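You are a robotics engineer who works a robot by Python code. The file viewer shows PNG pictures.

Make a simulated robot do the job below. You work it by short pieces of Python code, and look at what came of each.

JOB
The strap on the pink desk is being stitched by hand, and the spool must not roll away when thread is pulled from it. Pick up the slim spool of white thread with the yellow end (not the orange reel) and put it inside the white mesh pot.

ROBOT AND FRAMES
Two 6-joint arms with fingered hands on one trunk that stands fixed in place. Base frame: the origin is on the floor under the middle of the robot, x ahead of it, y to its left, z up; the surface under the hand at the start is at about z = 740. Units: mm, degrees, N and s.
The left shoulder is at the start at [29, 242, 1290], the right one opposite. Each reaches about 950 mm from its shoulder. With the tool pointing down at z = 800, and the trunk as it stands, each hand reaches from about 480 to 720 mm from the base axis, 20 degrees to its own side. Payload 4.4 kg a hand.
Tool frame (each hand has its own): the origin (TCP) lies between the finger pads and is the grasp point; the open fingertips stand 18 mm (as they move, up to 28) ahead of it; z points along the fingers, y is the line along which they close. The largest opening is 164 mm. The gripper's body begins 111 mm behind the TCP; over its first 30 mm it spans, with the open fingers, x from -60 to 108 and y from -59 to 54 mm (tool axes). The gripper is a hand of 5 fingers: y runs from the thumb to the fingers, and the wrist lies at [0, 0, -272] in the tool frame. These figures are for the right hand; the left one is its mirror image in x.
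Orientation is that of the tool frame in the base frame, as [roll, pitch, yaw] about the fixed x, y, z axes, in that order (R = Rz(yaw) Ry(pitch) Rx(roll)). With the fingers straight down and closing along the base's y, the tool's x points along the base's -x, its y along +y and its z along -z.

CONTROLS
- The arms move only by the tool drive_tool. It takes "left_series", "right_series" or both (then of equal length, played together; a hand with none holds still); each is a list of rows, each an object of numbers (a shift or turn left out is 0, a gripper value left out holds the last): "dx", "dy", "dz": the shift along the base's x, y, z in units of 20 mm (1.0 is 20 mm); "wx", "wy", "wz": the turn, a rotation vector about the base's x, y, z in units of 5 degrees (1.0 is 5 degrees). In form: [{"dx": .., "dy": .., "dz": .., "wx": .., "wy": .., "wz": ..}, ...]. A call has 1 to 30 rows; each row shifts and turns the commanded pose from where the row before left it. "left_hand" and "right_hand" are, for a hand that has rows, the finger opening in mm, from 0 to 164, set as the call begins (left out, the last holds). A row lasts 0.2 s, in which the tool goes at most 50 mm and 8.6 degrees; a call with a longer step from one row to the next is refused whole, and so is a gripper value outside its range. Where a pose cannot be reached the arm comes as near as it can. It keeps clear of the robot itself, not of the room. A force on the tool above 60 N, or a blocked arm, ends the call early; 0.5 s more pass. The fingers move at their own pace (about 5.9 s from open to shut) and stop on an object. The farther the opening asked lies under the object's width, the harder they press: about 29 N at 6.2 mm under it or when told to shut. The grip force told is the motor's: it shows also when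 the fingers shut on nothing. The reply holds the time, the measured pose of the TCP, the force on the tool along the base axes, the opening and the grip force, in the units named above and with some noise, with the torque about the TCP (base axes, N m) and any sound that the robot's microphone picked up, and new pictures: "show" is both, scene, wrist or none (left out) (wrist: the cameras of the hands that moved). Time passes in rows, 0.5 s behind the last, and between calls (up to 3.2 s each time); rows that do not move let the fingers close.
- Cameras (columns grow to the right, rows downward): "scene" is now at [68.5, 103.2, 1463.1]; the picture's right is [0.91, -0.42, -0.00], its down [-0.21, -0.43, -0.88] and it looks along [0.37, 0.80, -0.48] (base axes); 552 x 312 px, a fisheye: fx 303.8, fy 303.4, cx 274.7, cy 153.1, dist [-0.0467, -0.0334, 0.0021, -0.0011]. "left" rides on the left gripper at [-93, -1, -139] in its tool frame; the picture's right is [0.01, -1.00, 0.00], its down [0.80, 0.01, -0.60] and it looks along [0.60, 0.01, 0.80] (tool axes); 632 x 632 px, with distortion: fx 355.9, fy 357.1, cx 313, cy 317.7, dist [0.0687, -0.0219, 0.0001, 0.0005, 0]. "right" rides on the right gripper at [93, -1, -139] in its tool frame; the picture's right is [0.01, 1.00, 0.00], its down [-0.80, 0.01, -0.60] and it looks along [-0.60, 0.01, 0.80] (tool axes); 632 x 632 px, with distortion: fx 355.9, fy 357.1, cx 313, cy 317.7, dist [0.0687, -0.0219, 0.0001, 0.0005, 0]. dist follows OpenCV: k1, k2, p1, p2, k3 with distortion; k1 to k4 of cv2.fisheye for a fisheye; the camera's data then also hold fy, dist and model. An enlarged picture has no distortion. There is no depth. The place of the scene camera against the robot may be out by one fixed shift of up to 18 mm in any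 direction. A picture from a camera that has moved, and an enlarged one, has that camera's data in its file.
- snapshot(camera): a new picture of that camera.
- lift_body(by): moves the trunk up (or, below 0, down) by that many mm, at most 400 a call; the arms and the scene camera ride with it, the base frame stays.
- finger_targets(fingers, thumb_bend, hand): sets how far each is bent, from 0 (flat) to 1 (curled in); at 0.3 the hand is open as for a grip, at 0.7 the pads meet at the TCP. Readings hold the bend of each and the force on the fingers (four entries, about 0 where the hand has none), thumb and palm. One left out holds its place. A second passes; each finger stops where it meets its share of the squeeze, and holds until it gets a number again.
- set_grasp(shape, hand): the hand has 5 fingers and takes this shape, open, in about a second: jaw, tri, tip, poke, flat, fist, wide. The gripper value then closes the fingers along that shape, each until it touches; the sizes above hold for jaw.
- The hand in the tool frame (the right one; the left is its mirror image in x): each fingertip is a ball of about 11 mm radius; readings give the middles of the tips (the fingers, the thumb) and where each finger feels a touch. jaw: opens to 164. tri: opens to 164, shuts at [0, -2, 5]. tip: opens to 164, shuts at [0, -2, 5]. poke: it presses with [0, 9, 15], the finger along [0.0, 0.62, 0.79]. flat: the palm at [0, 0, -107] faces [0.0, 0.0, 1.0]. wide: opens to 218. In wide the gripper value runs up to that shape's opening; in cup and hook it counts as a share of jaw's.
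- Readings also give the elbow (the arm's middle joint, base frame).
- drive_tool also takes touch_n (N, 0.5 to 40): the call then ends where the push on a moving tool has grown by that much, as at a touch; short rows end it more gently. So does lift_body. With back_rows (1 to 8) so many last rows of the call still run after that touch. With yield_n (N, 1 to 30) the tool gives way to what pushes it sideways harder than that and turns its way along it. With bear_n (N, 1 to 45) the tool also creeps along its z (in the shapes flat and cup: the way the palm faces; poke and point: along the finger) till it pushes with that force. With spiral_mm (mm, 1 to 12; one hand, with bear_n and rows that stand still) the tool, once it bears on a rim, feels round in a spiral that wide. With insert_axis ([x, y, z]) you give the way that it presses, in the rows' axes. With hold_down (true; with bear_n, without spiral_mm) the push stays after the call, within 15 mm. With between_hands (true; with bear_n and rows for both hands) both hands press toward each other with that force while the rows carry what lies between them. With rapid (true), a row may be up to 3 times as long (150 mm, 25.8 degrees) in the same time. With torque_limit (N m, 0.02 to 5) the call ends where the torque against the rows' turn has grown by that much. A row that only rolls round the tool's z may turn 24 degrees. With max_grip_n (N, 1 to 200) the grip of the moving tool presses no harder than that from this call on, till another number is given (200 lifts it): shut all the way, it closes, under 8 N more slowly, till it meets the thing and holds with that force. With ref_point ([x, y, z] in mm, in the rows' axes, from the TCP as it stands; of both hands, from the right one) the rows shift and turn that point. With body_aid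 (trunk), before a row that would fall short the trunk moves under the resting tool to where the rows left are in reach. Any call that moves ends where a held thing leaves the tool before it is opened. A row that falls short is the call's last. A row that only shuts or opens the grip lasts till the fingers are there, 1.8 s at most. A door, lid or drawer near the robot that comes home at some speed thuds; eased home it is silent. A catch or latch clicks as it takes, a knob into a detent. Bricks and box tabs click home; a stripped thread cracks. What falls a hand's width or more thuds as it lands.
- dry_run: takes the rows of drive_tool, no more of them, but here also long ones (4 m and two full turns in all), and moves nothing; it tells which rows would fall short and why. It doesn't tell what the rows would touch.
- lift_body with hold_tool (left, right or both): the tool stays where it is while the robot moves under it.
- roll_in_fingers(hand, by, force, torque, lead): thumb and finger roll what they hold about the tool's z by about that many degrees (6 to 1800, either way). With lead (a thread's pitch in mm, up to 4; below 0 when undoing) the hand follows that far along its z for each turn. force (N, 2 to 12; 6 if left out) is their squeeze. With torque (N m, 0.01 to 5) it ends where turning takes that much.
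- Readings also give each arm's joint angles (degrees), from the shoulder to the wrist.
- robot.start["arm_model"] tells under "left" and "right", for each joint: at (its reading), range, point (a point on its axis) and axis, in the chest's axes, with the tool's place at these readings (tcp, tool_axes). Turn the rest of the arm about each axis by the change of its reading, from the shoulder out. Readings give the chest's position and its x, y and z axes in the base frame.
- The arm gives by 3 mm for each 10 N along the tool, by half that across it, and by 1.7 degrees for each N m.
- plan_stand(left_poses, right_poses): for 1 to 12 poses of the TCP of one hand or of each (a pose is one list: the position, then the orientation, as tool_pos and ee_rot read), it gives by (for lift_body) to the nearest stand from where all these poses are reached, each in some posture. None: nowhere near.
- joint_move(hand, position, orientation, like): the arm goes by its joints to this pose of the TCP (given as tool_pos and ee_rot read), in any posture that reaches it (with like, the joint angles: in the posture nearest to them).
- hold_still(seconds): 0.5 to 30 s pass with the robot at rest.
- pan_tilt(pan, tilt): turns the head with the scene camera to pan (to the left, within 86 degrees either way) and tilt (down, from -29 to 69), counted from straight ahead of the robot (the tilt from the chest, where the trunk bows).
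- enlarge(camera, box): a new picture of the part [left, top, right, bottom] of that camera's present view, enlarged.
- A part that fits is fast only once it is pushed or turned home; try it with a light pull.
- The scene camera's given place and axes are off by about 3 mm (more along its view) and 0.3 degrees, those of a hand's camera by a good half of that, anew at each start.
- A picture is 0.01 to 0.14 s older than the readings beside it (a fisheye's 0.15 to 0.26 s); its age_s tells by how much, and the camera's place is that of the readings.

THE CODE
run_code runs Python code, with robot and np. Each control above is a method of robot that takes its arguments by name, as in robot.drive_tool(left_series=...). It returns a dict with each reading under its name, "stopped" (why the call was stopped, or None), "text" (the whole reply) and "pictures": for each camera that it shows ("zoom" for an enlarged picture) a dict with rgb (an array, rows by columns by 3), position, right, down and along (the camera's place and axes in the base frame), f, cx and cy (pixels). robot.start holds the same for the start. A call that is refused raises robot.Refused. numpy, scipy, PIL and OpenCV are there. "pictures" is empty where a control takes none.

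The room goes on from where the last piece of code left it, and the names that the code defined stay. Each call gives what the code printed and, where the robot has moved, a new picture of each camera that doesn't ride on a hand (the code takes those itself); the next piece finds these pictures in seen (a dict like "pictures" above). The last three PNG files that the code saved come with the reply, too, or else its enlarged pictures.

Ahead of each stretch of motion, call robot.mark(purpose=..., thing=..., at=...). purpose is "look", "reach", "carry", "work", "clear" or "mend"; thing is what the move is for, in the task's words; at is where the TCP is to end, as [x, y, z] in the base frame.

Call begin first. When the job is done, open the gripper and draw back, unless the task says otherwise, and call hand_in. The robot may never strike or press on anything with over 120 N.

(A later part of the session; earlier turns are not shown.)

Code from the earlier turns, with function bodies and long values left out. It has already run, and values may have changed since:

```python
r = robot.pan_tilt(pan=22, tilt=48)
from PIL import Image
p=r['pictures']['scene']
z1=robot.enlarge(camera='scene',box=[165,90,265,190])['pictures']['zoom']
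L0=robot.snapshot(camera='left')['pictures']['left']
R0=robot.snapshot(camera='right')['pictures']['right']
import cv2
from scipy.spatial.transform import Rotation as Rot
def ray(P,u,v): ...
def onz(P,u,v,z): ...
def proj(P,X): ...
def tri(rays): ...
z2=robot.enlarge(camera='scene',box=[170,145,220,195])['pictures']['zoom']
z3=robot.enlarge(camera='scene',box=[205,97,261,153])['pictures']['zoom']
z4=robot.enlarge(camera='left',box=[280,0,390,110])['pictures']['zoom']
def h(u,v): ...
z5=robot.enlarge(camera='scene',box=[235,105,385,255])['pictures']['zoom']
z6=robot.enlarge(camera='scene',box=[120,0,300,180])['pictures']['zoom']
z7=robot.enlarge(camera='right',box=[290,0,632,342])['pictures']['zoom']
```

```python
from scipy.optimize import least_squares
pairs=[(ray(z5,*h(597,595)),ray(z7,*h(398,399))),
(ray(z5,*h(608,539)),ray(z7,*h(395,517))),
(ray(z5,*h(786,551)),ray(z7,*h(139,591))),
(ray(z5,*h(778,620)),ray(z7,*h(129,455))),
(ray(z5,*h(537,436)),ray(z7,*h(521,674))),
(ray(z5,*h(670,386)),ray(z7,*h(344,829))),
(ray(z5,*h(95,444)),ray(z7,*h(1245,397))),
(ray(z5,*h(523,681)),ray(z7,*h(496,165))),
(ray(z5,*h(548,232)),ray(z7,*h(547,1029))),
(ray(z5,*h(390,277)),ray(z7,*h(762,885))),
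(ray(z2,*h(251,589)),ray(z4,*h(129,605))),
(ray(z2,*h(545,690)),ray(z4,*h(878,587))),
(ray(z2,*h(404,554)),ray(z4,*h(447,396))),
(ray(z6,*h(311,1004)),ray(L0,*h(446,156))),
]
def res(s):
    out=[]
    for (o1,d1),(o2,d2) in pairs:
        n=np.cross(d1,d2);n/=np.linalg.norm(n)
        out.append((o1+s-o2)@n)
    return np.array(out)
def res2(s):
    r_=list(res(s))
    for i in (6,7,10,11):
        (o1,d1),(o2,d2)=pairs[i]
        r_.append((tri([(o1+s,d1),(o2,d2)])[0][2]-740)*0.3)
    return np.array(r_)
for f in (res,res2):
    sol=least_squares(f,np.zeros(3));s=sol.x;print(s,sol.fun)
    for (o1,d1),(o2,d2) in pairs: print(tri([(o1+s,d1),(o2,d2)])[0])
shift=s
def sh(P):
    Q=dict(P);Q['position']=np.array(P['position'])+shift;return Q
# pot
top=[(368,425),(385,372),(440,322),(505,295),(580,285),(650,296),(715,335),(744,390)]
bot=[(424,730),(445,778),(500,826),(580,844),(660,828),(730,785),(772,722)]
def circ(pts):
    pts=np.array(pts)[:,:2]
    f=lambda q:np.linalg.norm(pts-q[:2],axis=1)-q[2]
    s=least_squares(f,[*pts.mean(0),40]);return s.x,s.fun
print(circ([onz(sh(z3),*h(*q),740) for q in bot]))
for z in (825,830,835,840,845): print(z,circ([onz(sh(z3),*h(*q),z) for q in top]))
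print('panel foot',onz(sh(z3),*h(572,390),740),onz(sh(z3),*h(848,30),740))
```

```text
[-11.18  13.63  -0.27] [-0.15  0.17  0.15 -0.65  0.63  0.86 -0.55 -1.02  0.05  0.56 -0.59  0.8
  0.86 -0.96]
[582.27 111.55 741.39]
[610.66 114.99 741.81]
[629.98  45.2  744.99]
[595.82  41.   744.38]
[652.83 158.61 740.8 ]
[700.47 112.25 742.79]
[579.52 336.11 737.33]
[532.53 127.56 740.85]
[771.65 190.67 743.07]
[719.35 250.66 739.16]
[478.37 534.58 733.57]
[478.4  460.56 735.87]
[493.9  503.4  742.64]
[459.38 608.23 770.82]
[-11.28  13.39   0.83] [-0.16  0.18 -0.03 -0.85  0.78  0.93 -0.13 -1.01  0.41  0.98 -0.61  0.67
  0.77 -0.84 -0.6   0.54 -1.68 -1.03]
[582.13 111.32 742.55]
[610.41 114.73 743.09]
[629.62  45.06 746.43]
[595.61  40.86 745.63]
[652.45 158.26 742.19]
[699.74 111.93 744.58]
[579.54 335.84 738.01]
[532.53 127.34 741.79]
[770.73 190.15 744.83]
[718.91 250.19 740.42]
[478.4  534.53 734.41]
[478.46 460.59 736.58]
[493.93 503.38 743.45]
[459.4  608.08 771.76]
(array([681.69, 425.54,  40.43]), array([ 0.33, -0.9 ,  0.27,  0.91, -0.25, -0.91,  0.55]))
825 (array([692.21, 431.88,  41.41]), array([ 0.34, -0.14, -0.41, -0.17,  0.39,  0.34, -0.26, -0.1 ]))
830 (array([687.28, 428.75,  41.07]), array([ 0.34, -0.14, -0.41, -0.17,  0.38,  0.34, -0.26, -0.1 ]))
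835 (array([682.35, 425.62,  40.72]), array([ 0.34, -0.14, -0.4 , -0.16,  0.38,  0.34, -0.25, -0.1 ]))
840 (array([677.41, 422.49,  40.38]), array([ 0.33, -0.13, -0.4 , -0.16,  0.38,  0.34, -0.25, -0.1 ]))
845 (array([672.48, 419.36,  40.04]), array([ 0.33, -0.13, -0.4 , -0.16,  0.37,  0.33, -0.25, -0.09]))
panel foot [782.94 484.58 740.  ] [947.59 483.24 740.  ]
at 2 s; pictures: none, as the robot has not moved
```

```python
def Rof(e): return Rot.from_euler('xyz',e,degrees=True)
def Rtool(yang,tilt=0,roll=0):
    # tool y at heading yang, fingers down; tilt about tool y (+: fingers toward tool +x); roll about tool x
    y=np.array([np.cos(np.radians(yang)),np.sin(np.radians(yang)),0]);z=np.array([0,0,-1.]);x=np.cross(y,z)
    return Rot.from_matrix(np.stack([x,y,z],1))*Rot.from_euler('y',tilt,degrees=True)*Rot.from_euler('x',roll,degrees=True)
def row(dp,dr):
    return dict(dx=float(dp[0]/20),dy=float(dp[1]/20),dz=float(dp[2]/20),wx=float(dr[0]/5),wy=float(dr[1]/5),wz=float(dr[2]/5))
def rows_from(poses):
    return [row(b[0]-a[0],(b[1]*a[1].inv()).as_rotvec(degrees=True)) for a,b in zip(poses[:-1],poses[1:])]
cur=(np.array(r['left_tool_pos']),Rof(r['left_ee_rot']))
for tp,tq,yq in ((0,0,90),(0,-15,105),(0,-25,105),(20,-20,105)):
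    poses=[cur,(np.array([508,478,850.]),Rtool(28.8,tp)),(np.array([508,478,760.]),Rtool(28.8,tp)),(np.array([530,470,880.]),Rtool(28.8,tp)),(np.array([682,425,880.]),Rtool(yq,tq)),(np.array([682,425,815.]),Rtool(yq,tq))]
    print(tp,tq,yq,robot.dry_run(left_series=rows_from(poses))['text'])
za=robot.enlarge(camera='scene',box=[55,0,175,120])['pictures']['zoom']
Image.fromarray(za['rgb']).resize((1104,1104),Image.LANCZOS).save('za.png')
zb=robot.enlarge(camera='scene',box=[310,20,430,140])['pictures']['zoom']
Image.fromarray(zb['rgb']).resize((1104,1104),Image.LANCZOS).save('zb.png')
```

```text
0 0 90 left hand would fall short: row 5 (row 5: the arm is stretched; short by 33.0 mm and 0.0 degrees; the last pose is in reach with the trunk moved by -50.0 mm; with body_aid the robot looks for a place from which the rows are in reach)
left fingertips at the last pose, as now bent (base frame): [[722.0, 516.0, 811.0], [693.0, 516.0, 811.0], [665.0, 516.0, 811.0], [636.0, 516.0, 811.0], [679.0, 326.0, 813.0]]
0 -15 105 every row is in reach
left fingertips at the last pose, as now bent (base frame): [[696.0, 524.0, 822.0], [669.0, 517.0, 815.0], [643.0, 510.0, 807.0], [616.0, 502.0, 800.0], [704.0, 329.0, 813.0]]
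0 -25 105 every row is in reach
left fingertips at the last pose, as now bent (base frame): [[694.0, 523.0, 830.0], [669.0, 517.0, 817.0], [645.0, 510.0, 805.0], [619.0, 503.0, 793.0], [705.0, 330.0, 813.0]]
20 -20 105 left hand would fall short: row 1, 2, 3, 4 (row 1: joint 5 at its end (1 is at the shoulder); short by 237.0 mm and 54.0 degrees; another posture of the arm reaches the last pose; with body_aid the robot looks for a place from which the rows are in reach)
left fingertips at the last pose, as now bent (base frame): [[695.0, 524.0, 826.0], [669.0, 517.0, 816.0], [644.0, 510.0, 806.0], [617.0, 503.0, 796.0], [705.0, 329.0, 813.0]]
at 2 s; pictures: scene, za.png, zb.png
```

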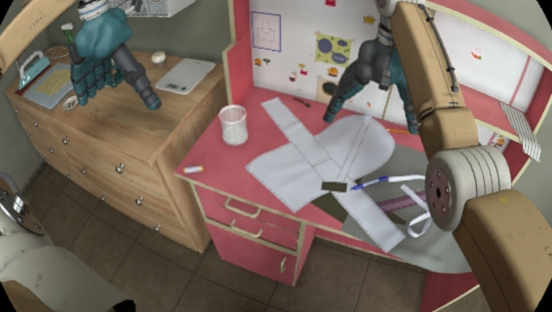

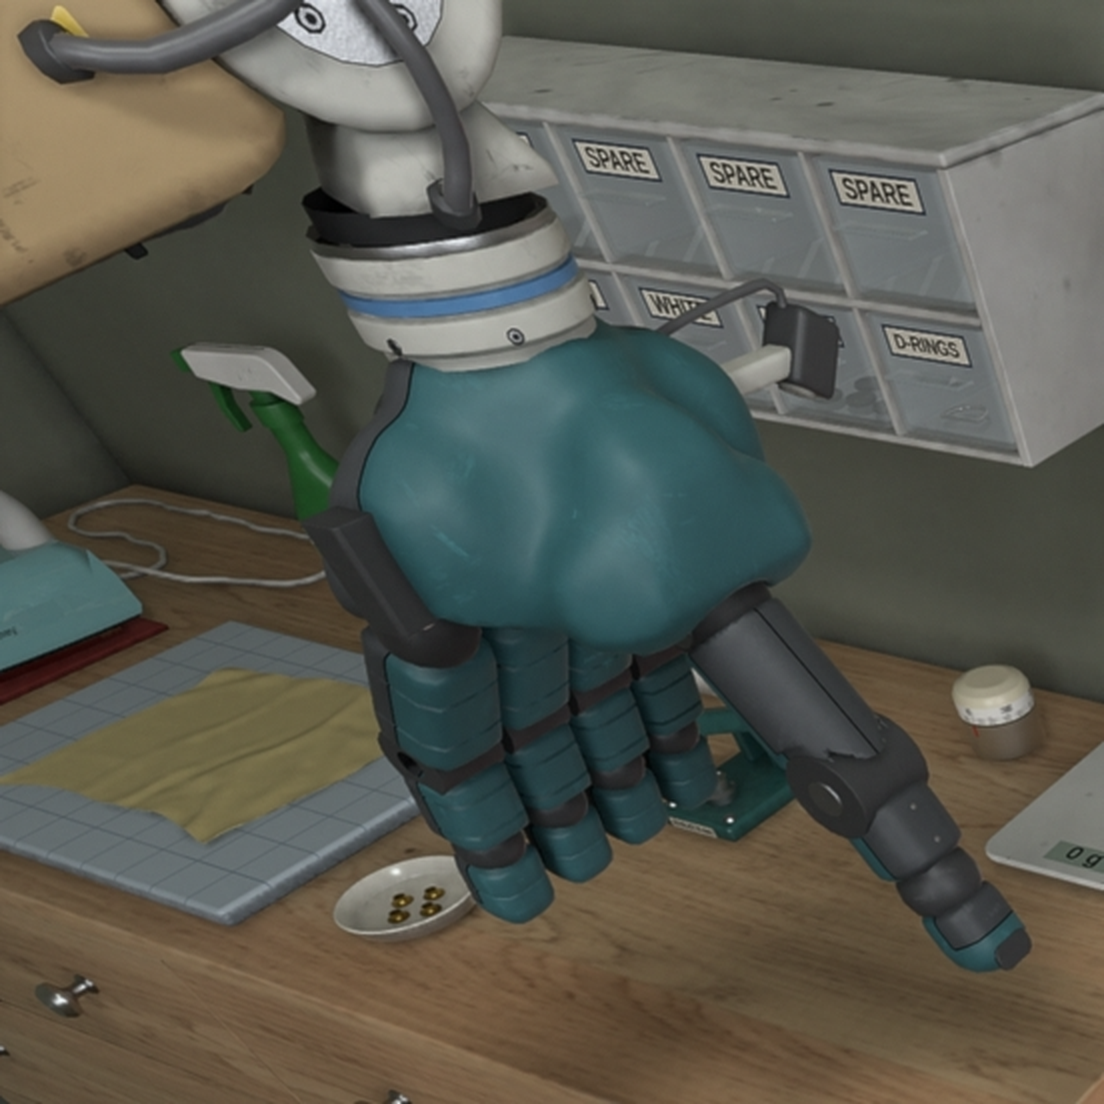

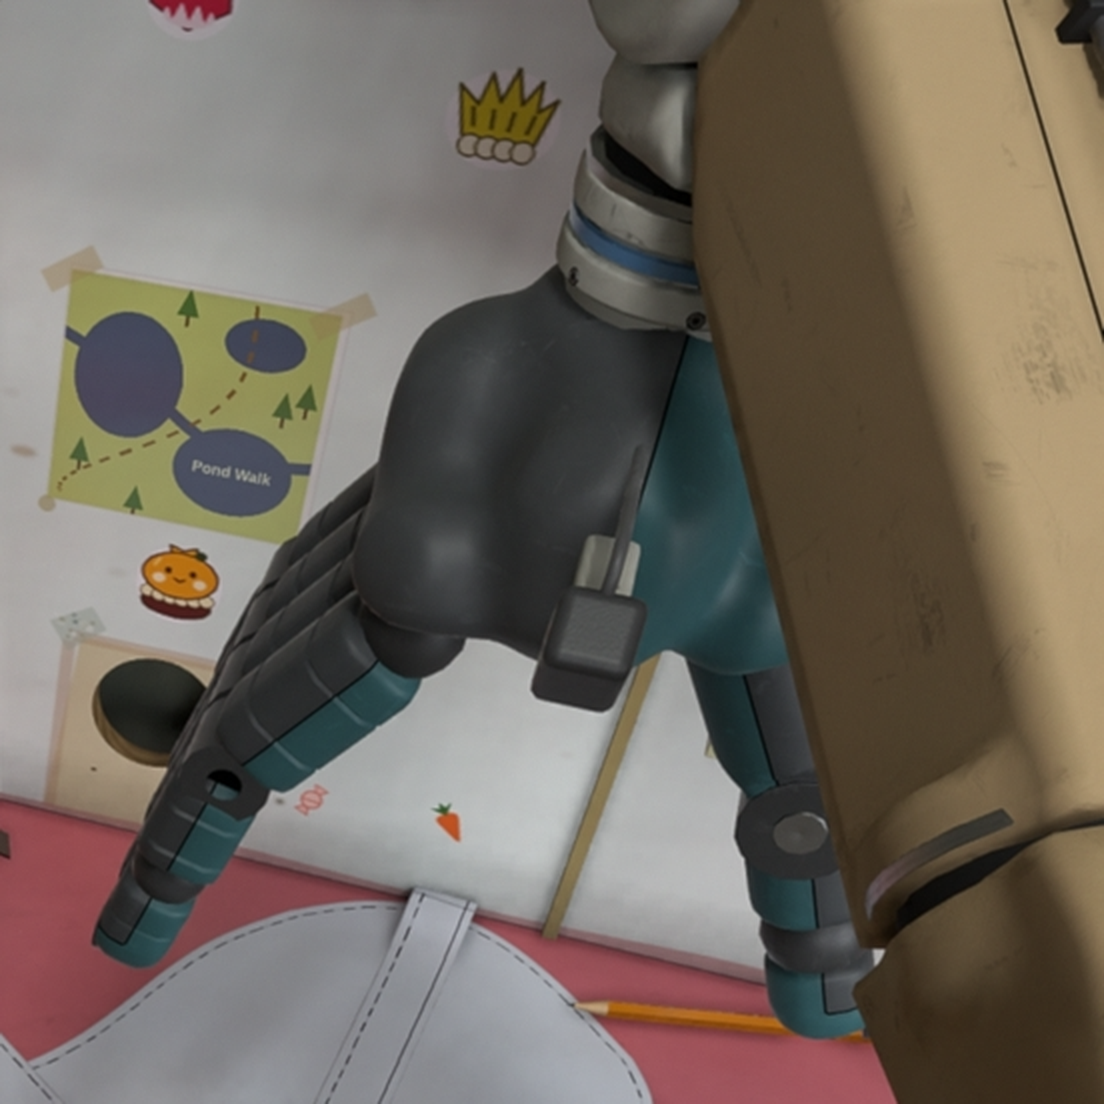

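```python
from scipy.spatial.transform import Slerp
def ease(n):
    t=np.linspace(0,1,n+1);return 3*t**2-2*t**3
def bez(ctrl,t):
    c=[np.array(q,float) for q in ctrl]
    while len(c)>1: c=[a*(1-t)+b*t for a,b in zip(c[:-1],c[1:])]
    return c[0]
def path(ctrl,Ra,Rb,n):
    sl=Slerp([0,1],Rot.concatenate([Ra,Rb]))
    return [(bez(ctrl,t),sl(min(1,t))) for t in ease(n)]
def brief(r):
    for k in ('stopped','time_s','left_tool_pos','left_ee_rot','left_ft_force','left_wrist_torque','left_finger_gap','left_gripper_force','left_bend','left_finger forces','left_fingertips','left_joint angles','chest position'): print(k,r.get(k))
    for l in r['text'].split('\n'):
        if 'sound' in l or 'touch' in l or 'hear' in l: print(l)
Rg=Rtool(28.8)
hover=np.array([508,478,835.])
poses=path([cur[0],[500,480,980],hover],cur[1],Rg,15)
rows=rows_from(poses)
d=robot.dry_run(left_series=rows)['text'];print(d)
assert 'every row is in reach' in d
robot.mark(purpose="reach", thing="the slim spool of white thread with the yellow end", at=[508,478,760])
r=robot.set_grasp(shape='tip',hand='left');brief(r)
r=robot.drive_tool(left_series=rows,left_hand=46,show='wrist');brief(r)
cmd=poses[-1]
L1=robot.snapshot(camera='left');brief(L1);L1=L1['pictures']['left']
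Image.fromarray(L1['rgb']).resize((1264,1264),Image.LANCZOS).save('l1.png')
za=robot.enlarge(camera='scene',box=[130,70,260,200])['pictures']['zoom']
Image.fromarray(za['rgb']).resize((1104,1104),Image.LANCZOS).save('za.png')
```

```text
every row is in reach
left fingertips at the last pose, as now bent (base frame): [[607.0, 483.0, 831.0], [593.0, 508.0, 831.0], [579.0, 533.0, 831.0], [565.0, 558.0, 830.0], [420.0, 429.0, 833.0]]
stopped None
time_s 2.4
left_tool_pos [397.2, 511.8, 1109.4]
left_ee_rot [-179.7, -0.4, -180.0]
left_ft_force [-0.1, 0.5, 0.7]
left_wrist_torque [0.02, -0.02, 0.01]
left_finger_gap 163.9
left_gripper_force 0.0
left_bend [0.3, 0.3]
left_finger forces [0.1, 0.0, 0.0, 0.0, 0.1, 0.0]
left_fingertips [[-43.2, 93.0, 6.2], [-13.5, 92.5, 5.9], [14.1, 93.0, 5.5], [42.0, 92.9, 6.1], [0.2, -96.6, 2.7]]
left_joint angles [15.0, 92.3, 0.0, 106.3, -83.5, 102.3, -68.8]
chest position [10.1, 5.5, 1287.4]
stopped None
time_s 6.5
left_tool_pos [503.5, 476.7, 837.1]
left_ee_rot [180.0, 0.2, 118.9]
left_ft_force [-0.4, -0.2, 0.2]
left_wrist_torque [0.02, -0.03, -0.01]
left_finger_gap 45.7
left_gripper_force 0.1
left_bend [0.59, 0.59]
left_finger forces [0.1, 0.0, 0.0, 0.0, 0.0, 0.1]
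left_fingertips [[-43.0, 33.5, 5.7], [-13.8, 34.0, 5.5], [14.2, 34.3, 6.7], [42.5, 34.1, 6.1], [-0.2, -37.0, 2.4]]
left_joint angles [21.2, 41.0, 0.0, 83.6, -139.2, 104.4, -149.0]
chest position [11.6, 4.1, 1287.4]
stopped None
time_s None
left_tool_pos None
left_ee_rot None
left_ft_force None
left_wrist_torque None
left_finger_gap None
left_gripper_force None
left_bend None
left_finger forces None
left_fingertips None
left_joint angles None
chest position None
at 6 s; pictures: scene, l1.png, za.png
```

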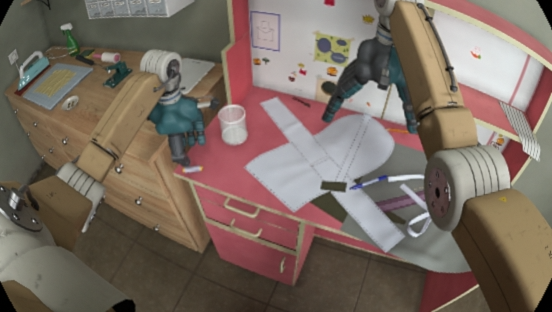

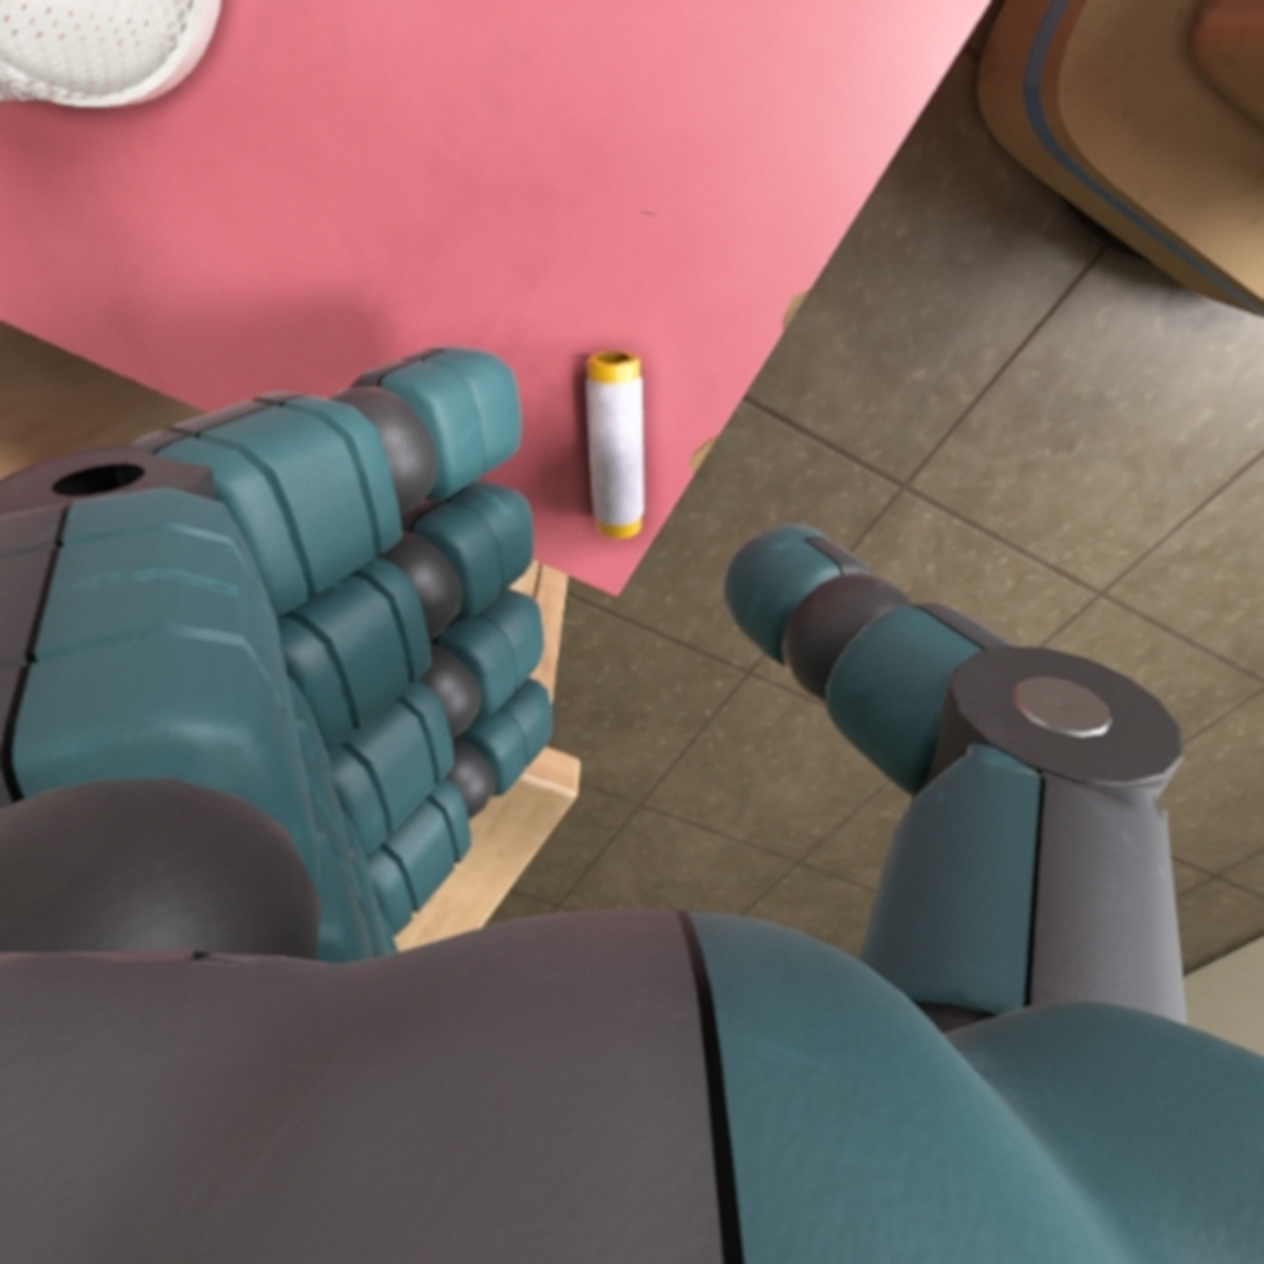

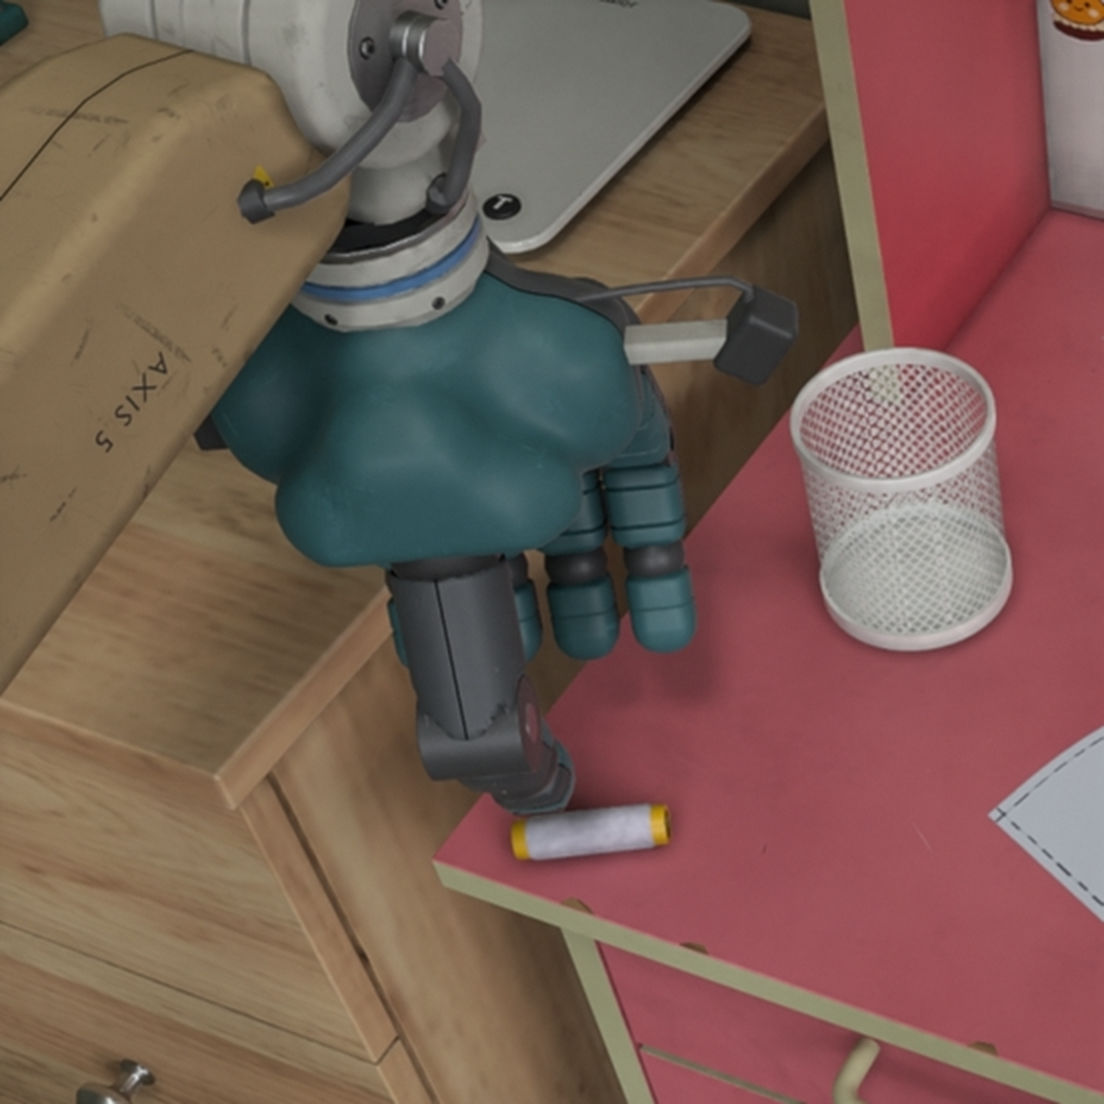

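```python
z8=robot.enlarge(camera='left',box=[240,165,380,305])['pictures']['zoom']
Image.fromarray(z8['rgb']).resize((1264,1264),Image.LANCZOS).save('z8.png')
z9=robot.enlarge(camera='left',box=[0,0,130,130])['pictures']['zoom']
Image.fromarray(z9['rgb']).resize((1264,1264),Image.LANCZOS).save('z9.png')
print(z8['position'],L1['position'],r['pictures']['left']['position'])
Tp=np.array(r['left_tool_pos']);TR=Rof(r['left_ee_rot'])
print('cam in tool',TR.inv().apply(L1['position']-Tp))
def onx(P,u,v,x):
    o,d=ray(P,u,v);o=TR.inv().apply(o-Tp);d=TR.inv().apply(d);return o+d*(x-o[0])/d[0]
for nm,uv,x in [('idx ball',(372,452),-43),('idx pip',(100,478),-56),('idx tip inner',(520,410),-43),('mid ball',(408,585),-14),('mid tip inner',(533,530),-14),('th ball',(852,645),0),('th joint',(1063,706),-15),('th tip',(785,585),0),('th inner',(725,585),0)]:
    print(nm,onx(L1,*h(*uv),x))
print(r['text'])
```

```text
[548.1 394.8 975.1] [548.1 394.8 975.1] [548.1 394.8 975.1]
cam in tool [ -93.74   -0.54 -137.67]
idx ball [-43.    45.66 -14.11]
idx pip [-56.    64.44 -53.85]
idx tip inner [-43.    21.55   7.03]
mid ball [-14.    45.36 -12.94]
mid tip inner [-14.    21.97  10.13]
th ball [  0.   -47.62 -16.75]
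th joint [-15.   -68.68 -52.35]
th tip [  0.   -37.73   7.  ]
th inner [  0.   -23.41   7.36]
time_s: 6.5
left_tool_pos: [503.5, 476.7, 837.1]
left_ee_rot: [180.0, 0.2, 118.9]
left_ft_force: [-0.4, -0.2, 0.2]
left_wrist_torque: [0.02, -0.03, -0.01]
left_finger_gap: 45.7
left_gripper_force: 0.1
left_shape: tip
left_bend: [0.59, 0.59]
left_finger forces: [0.1, 0.0, 0.0, 0.0, 0.0, 0.1]
left_fingertips: [[-43.0, 33.5, 5.7], [-13.8, 34.0, 5.5], [14.2, 34.3, 6.7], [42.5, 34.1, 6.1], [-0.2, -37.0, 2.4]]
left_joint angles: [21.2, 41.0, 0.0, 83.6, -139.2, 104.4, -149.0]
left_elbow: [175.2, 465.0, 1054.1]
right_tool_pos: [624.7, 31.6, 1011.5]
right_ee_rot: [-179.9, -0.2, 179.8]
right_ft_force: [0.4, 0.7, 0.2]
right_wrist_torque: [0.02, 0.02, 0.02]
right_finger_gap: 163.7
right_gripper_force: 0.0
right_shape: jaw
right_bend: [0.3, 0.3]
right_finger forces: [0.1, 0.0, 0.1, 0.1, 0.0, 0.0]
right_fingertips: [[43.8, 93.1, 7.2], [13.9, 92.8, 6.7], [-13.6, 93.3, 7.4], [-42.7, 92.3, 6.7], [-0.4, -96.7, 3.6]]
right_joint angles: [68.4, -9.6, 0.0, 54.7, 6.4, -117.0, -62.0]
right_elbow: [348.6, -109.6, 1166.0]
left joints allow a turn about the tool's z of: [20.0, -320.0]
trunk travel left (down, up): [-541.0, 201.0]
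chest position: [11.6, 4.1, 1287.4]
chest axes: [[0.9998, -0.0001, -0.0184], [0.0, 1.0, -0.0036], [0.0184, 0.0036, 0.9998]]
head pan, tilt: [22.0, 48.1]
at 6 s; pictures: z8.png, z9.png
```

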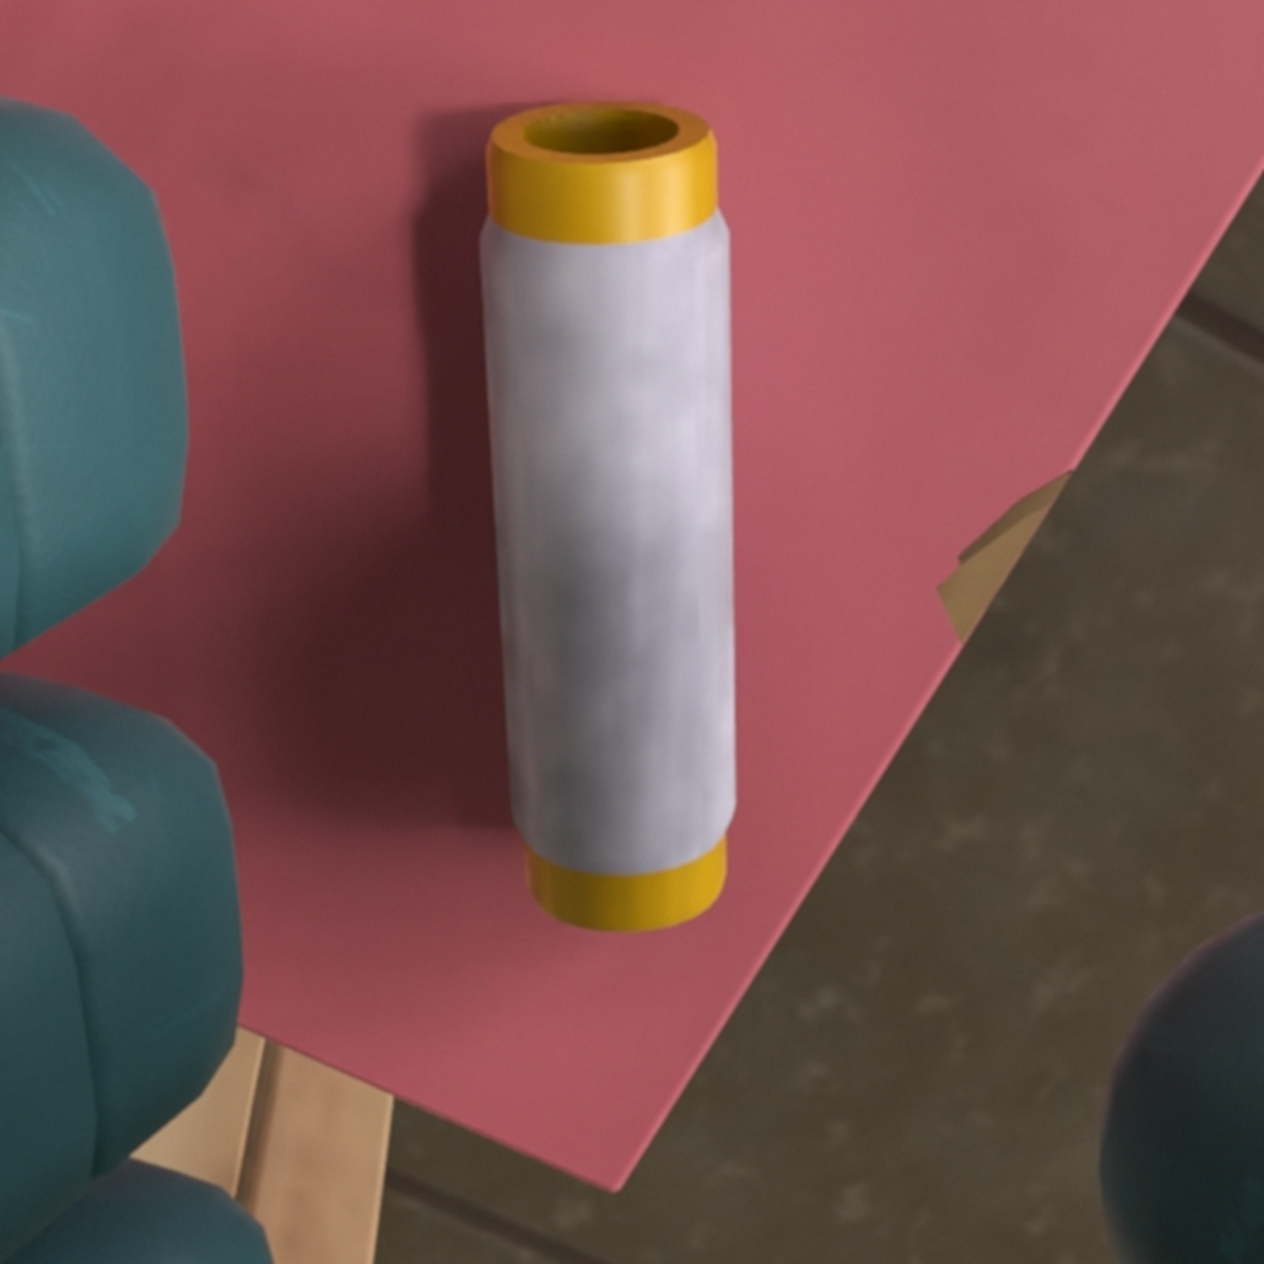

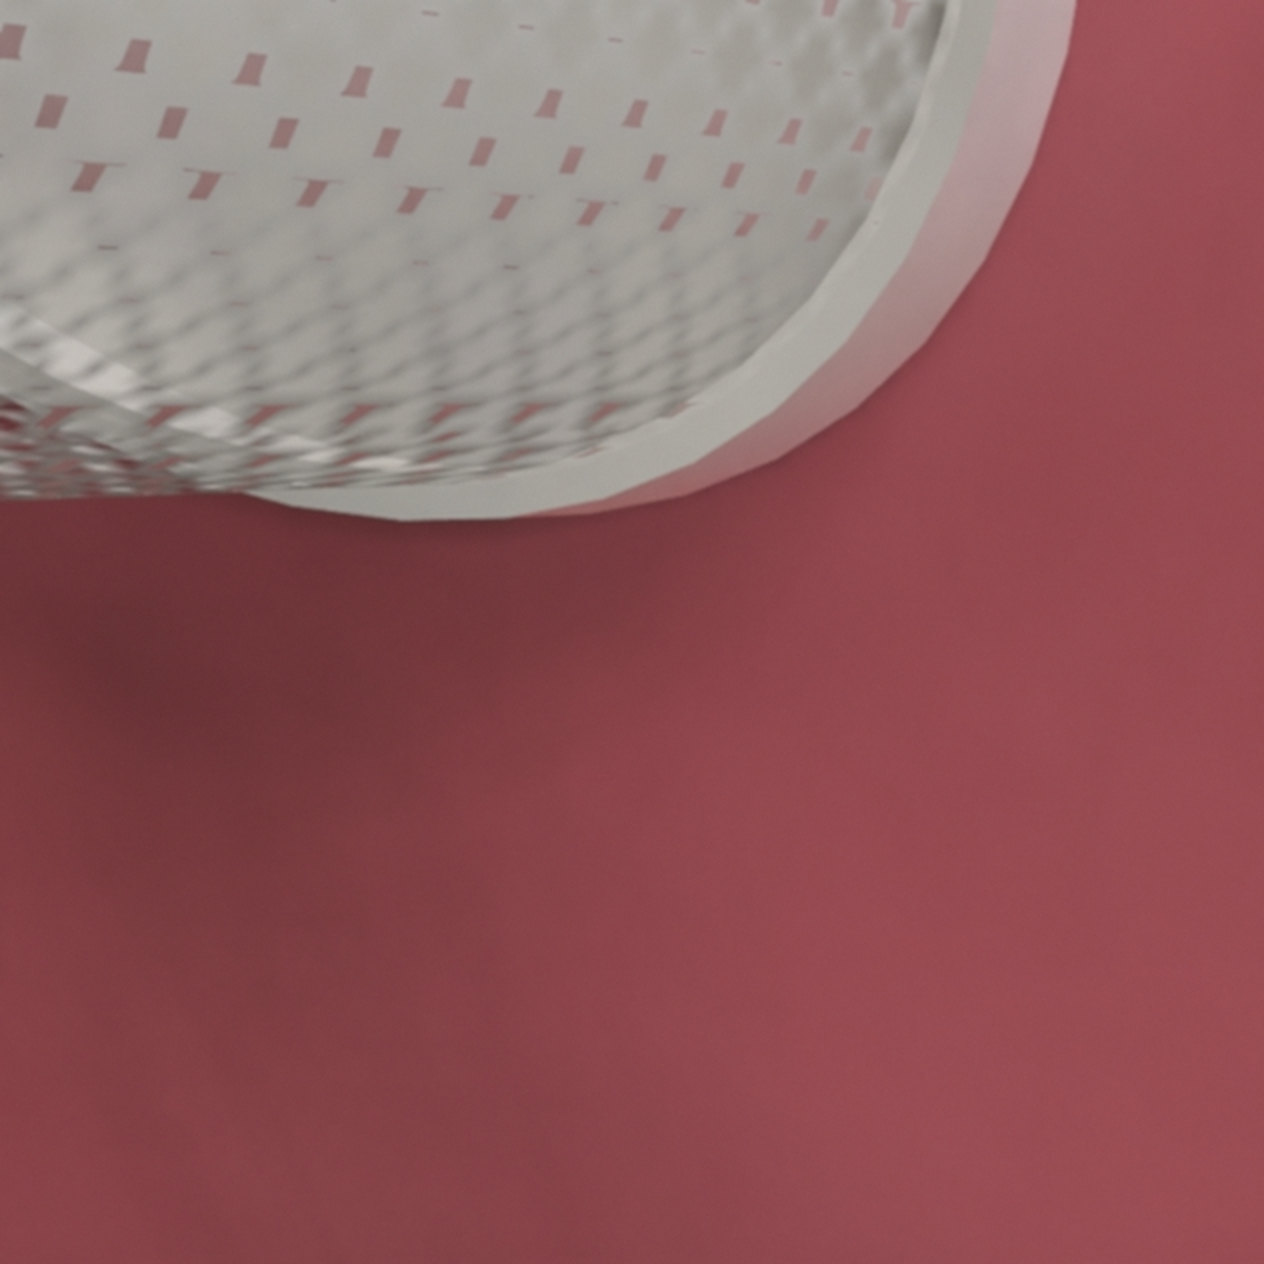

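```python
print('corner',tri([ray(z8,*h(619,1192)),ray(z4,*h(129,605))]))
print('chip a',tri([ray(z8,*h(937,587)),ray(z4,*h(753,540))]))
print('chip b',tri([ray(z8,*h(1072,470)),ray(z4,*h(878,587))]))
print('chip c',tri([ray(z8,*h(961,641)),ray(z4,*h(721,591))]))
print('end',tri([ray(z8,*h(628,885)),ray(z4,*h(447,396))]))
for zd in (738,740,742):
    a=onz(z8,*h(601,132),zd+8);b=onz(z8,*h(628,885),zd+8)
    w=np.linalg.norm(onz(z8,*h(497,520),zd+8)-onz(z8,*h(734,520),zd+8))
    print(zd,a,b,(a+b)/2,np.linalg.norm(a-b),np.degrees(np.arctan2(*(b-a)[1::-1])),w)
    pts=np.array([onz(z9,*h(*q),zd) for q in [(1069,50),(1033,165),(984,265),(925,345),(857,410),(778,460),(688,495),(590,514)]])[:,:2]
    s=least_squares(lambda q:np.linalg.norm(pts-q,axis=1)-40.5,[682,425])
    print('   pot',circ(pts)[0],s.x)
```

```text
corner (array([477.7 , 534.22, 738.95]), [np.float64(0.6544211291444946), np.float64(0.6544211291446563)])
chip a (array([482.19, 472.82, 739.69]), [np.float64(0.5883629780727864), np.float64(0.5883629780728241)])
chip b (array([478.16, 460.2 , 739.6 ]), [np.float64(0.7901502232344362), np.float64(0.7901502232344002)])
chip c (array([478.19, 475.8 , 739.53]), [np.float64(0.5783030789585442), np.float64(0.5783030789585677)])
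end (array([493.48, 502.84, 748.2 ]), [np.float64(0.7972484555814381), np.float64(0.7972484555812743)])
738 [521.02 452.96 746.  ] [492.23 503.52 746.  ] [506.63 478.24 746.  ] 58.17653462792912 119.66154264816095 17.555354444106246
   pot [682.83 426.34  41.19] [682.21 426.72]
740 [521.26 452.46 748.  ] [492.72 502.57 748.  ] [506.99 477.51 748.  ] 57.66866439983721 119.66154264816089 17.40209949479062
   pot [681.69 426.08  40.84] [681.38 426.26]
742 [521.49 451.95 750.  ] [493.21 501.62 750.  ] [507.35 476.78 750.  ] 57.160794171745316 119.66154264816096 17.248844545474913
   pot [680.56 425.81  40.5 ] [680.56 425.81]
at 6 s; pictures: none, as the robot has not moved
```

```python
from scipy.optimize import minimize
def handpts(gap):
    k=(46-gap)/2
    P=[];Rr=[]
    def seg(a,b,ra,rb,n=8):
        for t in np.linspace(0,1,n): P.append(np.array(a)*(1-t)+np.array(b)*t);Rr.append(ra*(1-t)+rb*t)
    for x in (-43,-14,14,43):
        seg((x,34-k,6.5),(x,45.5-k*.7,-13+k*.15),12,12.5);seg((x,45.5-k*.7,-13+k*.15),(x,64.5-k*.35,-54+k*.2),12.5,14);seg((x,64.5-k*.35,-54+k*.2),(x,45,-112),14,14)
    seg((0,-37+k,3),(0,-47.6+k*.7,-16.7+k*.15),13.5,13.5);seg((0,-47.6+k*.7,-16.7+k*.15),(0,-68.7+k*.35,-52+k*.2),13.5,18);seg((0,-68.7+k*.35,-52+k*.2),(0,-45,-112),18,15)
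    return np.array(P),np.array(Rr)
Ha,Ra_=handpts(16);Hb,Rb_=handpts(27)
HP=np.vstack([Ha,Hb]);HR=np.concatenate([Ra_,Rb_])
def walld(X): # pot frame: origin at rim centre
    rr=np.hypot(X[:,0],X[:,1]);dr=np.maximum(np.abs(rr-38.7)-0,0);dz=np.maximum(X[:,2]+2,0)
    return np.hypot(dr,dz)-2.2
def spoolpts(s):
    a=np.linspace(0,2*np.pi,16,endpoint=False)
    return np.array([[s+e,-1+8.7*np.cos(t),10+8.7*np.sin(t)] for e in (-29,29) for t in a])
def best(tilt,roll,s,clr=4):
    R=Rtool(90,tilt,roll);H=R.apply(HP);S=R.apply(spoolpts(s));c=R.apply([s,-1,10]);out=None
    for ox in range(-14,15,2):
        for oy in range(-20,21,2):
            off=np.array([ox,oy,0])-c
            if np.hypot(*(S+off)[:,:2].T).max()>36.5-clr: continue
            z=60
            while z>-60 and (walld(H+off+[0,0,z-1])-HR).min()>clr: z-=1
            if out is None or z<out[0]: out=(z,round((S+off)[:,2].min()+z,1),ox,oy)
    return out
for s in (0,8):
    for tilt in (0,-20,-35,-50):
        print(s,tilt,[(ro,best(tilt,ro,s)) for ro in (0,-12,-24)])
```

```text
0 0 [(0, (11, np.float64(2.3), 0, -2)), (-12, (8, np.float64(-0.6), 0, 6)), (-24, (17, np.float64(8.3), 0, 4))]
0 -20 [(0, (25, np.float64(6.9), -2, 2)), (-12, (21, np.float64(3.0), -2, 0)), (-24, (17, np.float64(-1.1), 0, 6))]
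0 -35 [(0, (36, np.float64(12.2), -2, 6)), (-12, (32, np.float64(8.4), -2, 6)), (-24, (28, np.float64(4.2), 0, 10))]
0 -50 [(0, (45, np.float64(17.2), -2, 14)), (-12, (42, np.float64(14.3), -2, 14)), (-24, (39, np.float64(11.2), -2, 14))]
8 0 [(0, (13, np.float64(4.3), -2, 0)), (-12, (9, np.float64(0.4), 0, 6)), (-24, (17, np.float64(8.3), 0, 4))]
8 -20 [(0, (25, np.float64(6.9), -2, -2)), (-12, (21, np.float64(3.0), -2, -2)), (-24, (17, np.float64(-1.1), -2, 2))]
8 -35 [(0, (33, np.float64(9.2), 0, -10)), (-12, (30, np.float64(6.4), -2, 2)), (-24, (27, np.float64(3.2), -2, -6))]
8 -50 [(0, (37, np.float64(9.2), 0, -16)), (-12, (35, np.float64(7.3), 2, -14)), (-24, (33, np.float64(5.2), 4, -10))]
at 6 s; pictures: none, as the robot has not moved
```

```python
def meas(r): return np.array(r['left_tool_pos'],float),Rof(r['left_ee_rot'])
Rg=Rtool(29.5,0,-3)
spool=np.array([507.1,477.6,748.3])
grasp=spool-Rg.apply([0,-0.7,10.2]);print(grasp)
p0,R0_=meas(r)
poses=path([p0,grasp+[0,0,30],grasp+[0,0,9]],R0_,Rg,7)
rows=rows_from(poses)
d=robot.dry_run(left_series=rows)['text'];print(d)
assert 'every row is in reach' in d
robot.mark(purpose="reach", thing="the slim spool of white thread with the yellow end", at=[float(v) for v in grasp])
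r=robot.drive_tool(left_series=rows,left_hand=36,show='wrist');brief(r)
L2=r['pictures']['left']
Image.fromarray(L2['rgb']).resize((1264,1264),Image.LANCZOS).save('l2.png')
z10=robot.enlarge(camera='left',box=[200,185,420,405])['pictures']['zoom']
Image.fromarray(z10['rgb']).resize((1264,1264),Image.LANCZOS).save('z10.png')
```

```text
[507.24 477.68 758.52]
every row is in reach
left fingertips at the last pose, as now bent (base frame): [[559.0, 456.0, 763.0], [545.0, 481.0, 763.0], [531.0, 506.0, 763.0], [517.0, 531.0, 763.0], [476.0, 459.0, 762.0]]
stopped None
time_s 8.2
left_tool_pos [506.7, 476.7, 767.8]
left_ee_rot [177.1, 0.4, 119.0]
left_ft_force [-0.2, 0.0, -0.4]
left_wrist_torque [-0.04, 0.03, 0.02]
left_finger_gap 35.0
left_gripper_force 0.0
left_bend [0.61, 0.62]
left_finger forces [0.1, 0.1, 0.0, 0.1, 0.1, 0.0]
left_fingertips [[-43.0, 28.3, 7.0], [-14.0, 29.6, 6.9], [14.0, 28.9, 7.2], [42.9, 29.4, 6.7], [0.7, -32.1, 4.0]]
left_joint angles [18.4, 36.0, 0.0, 78.2, -146.0, 94.4, -152.5]
chest position [11.5, 4.0, 1287.4]
at 8 s; pictures: scene, l2.png, z10.png
```

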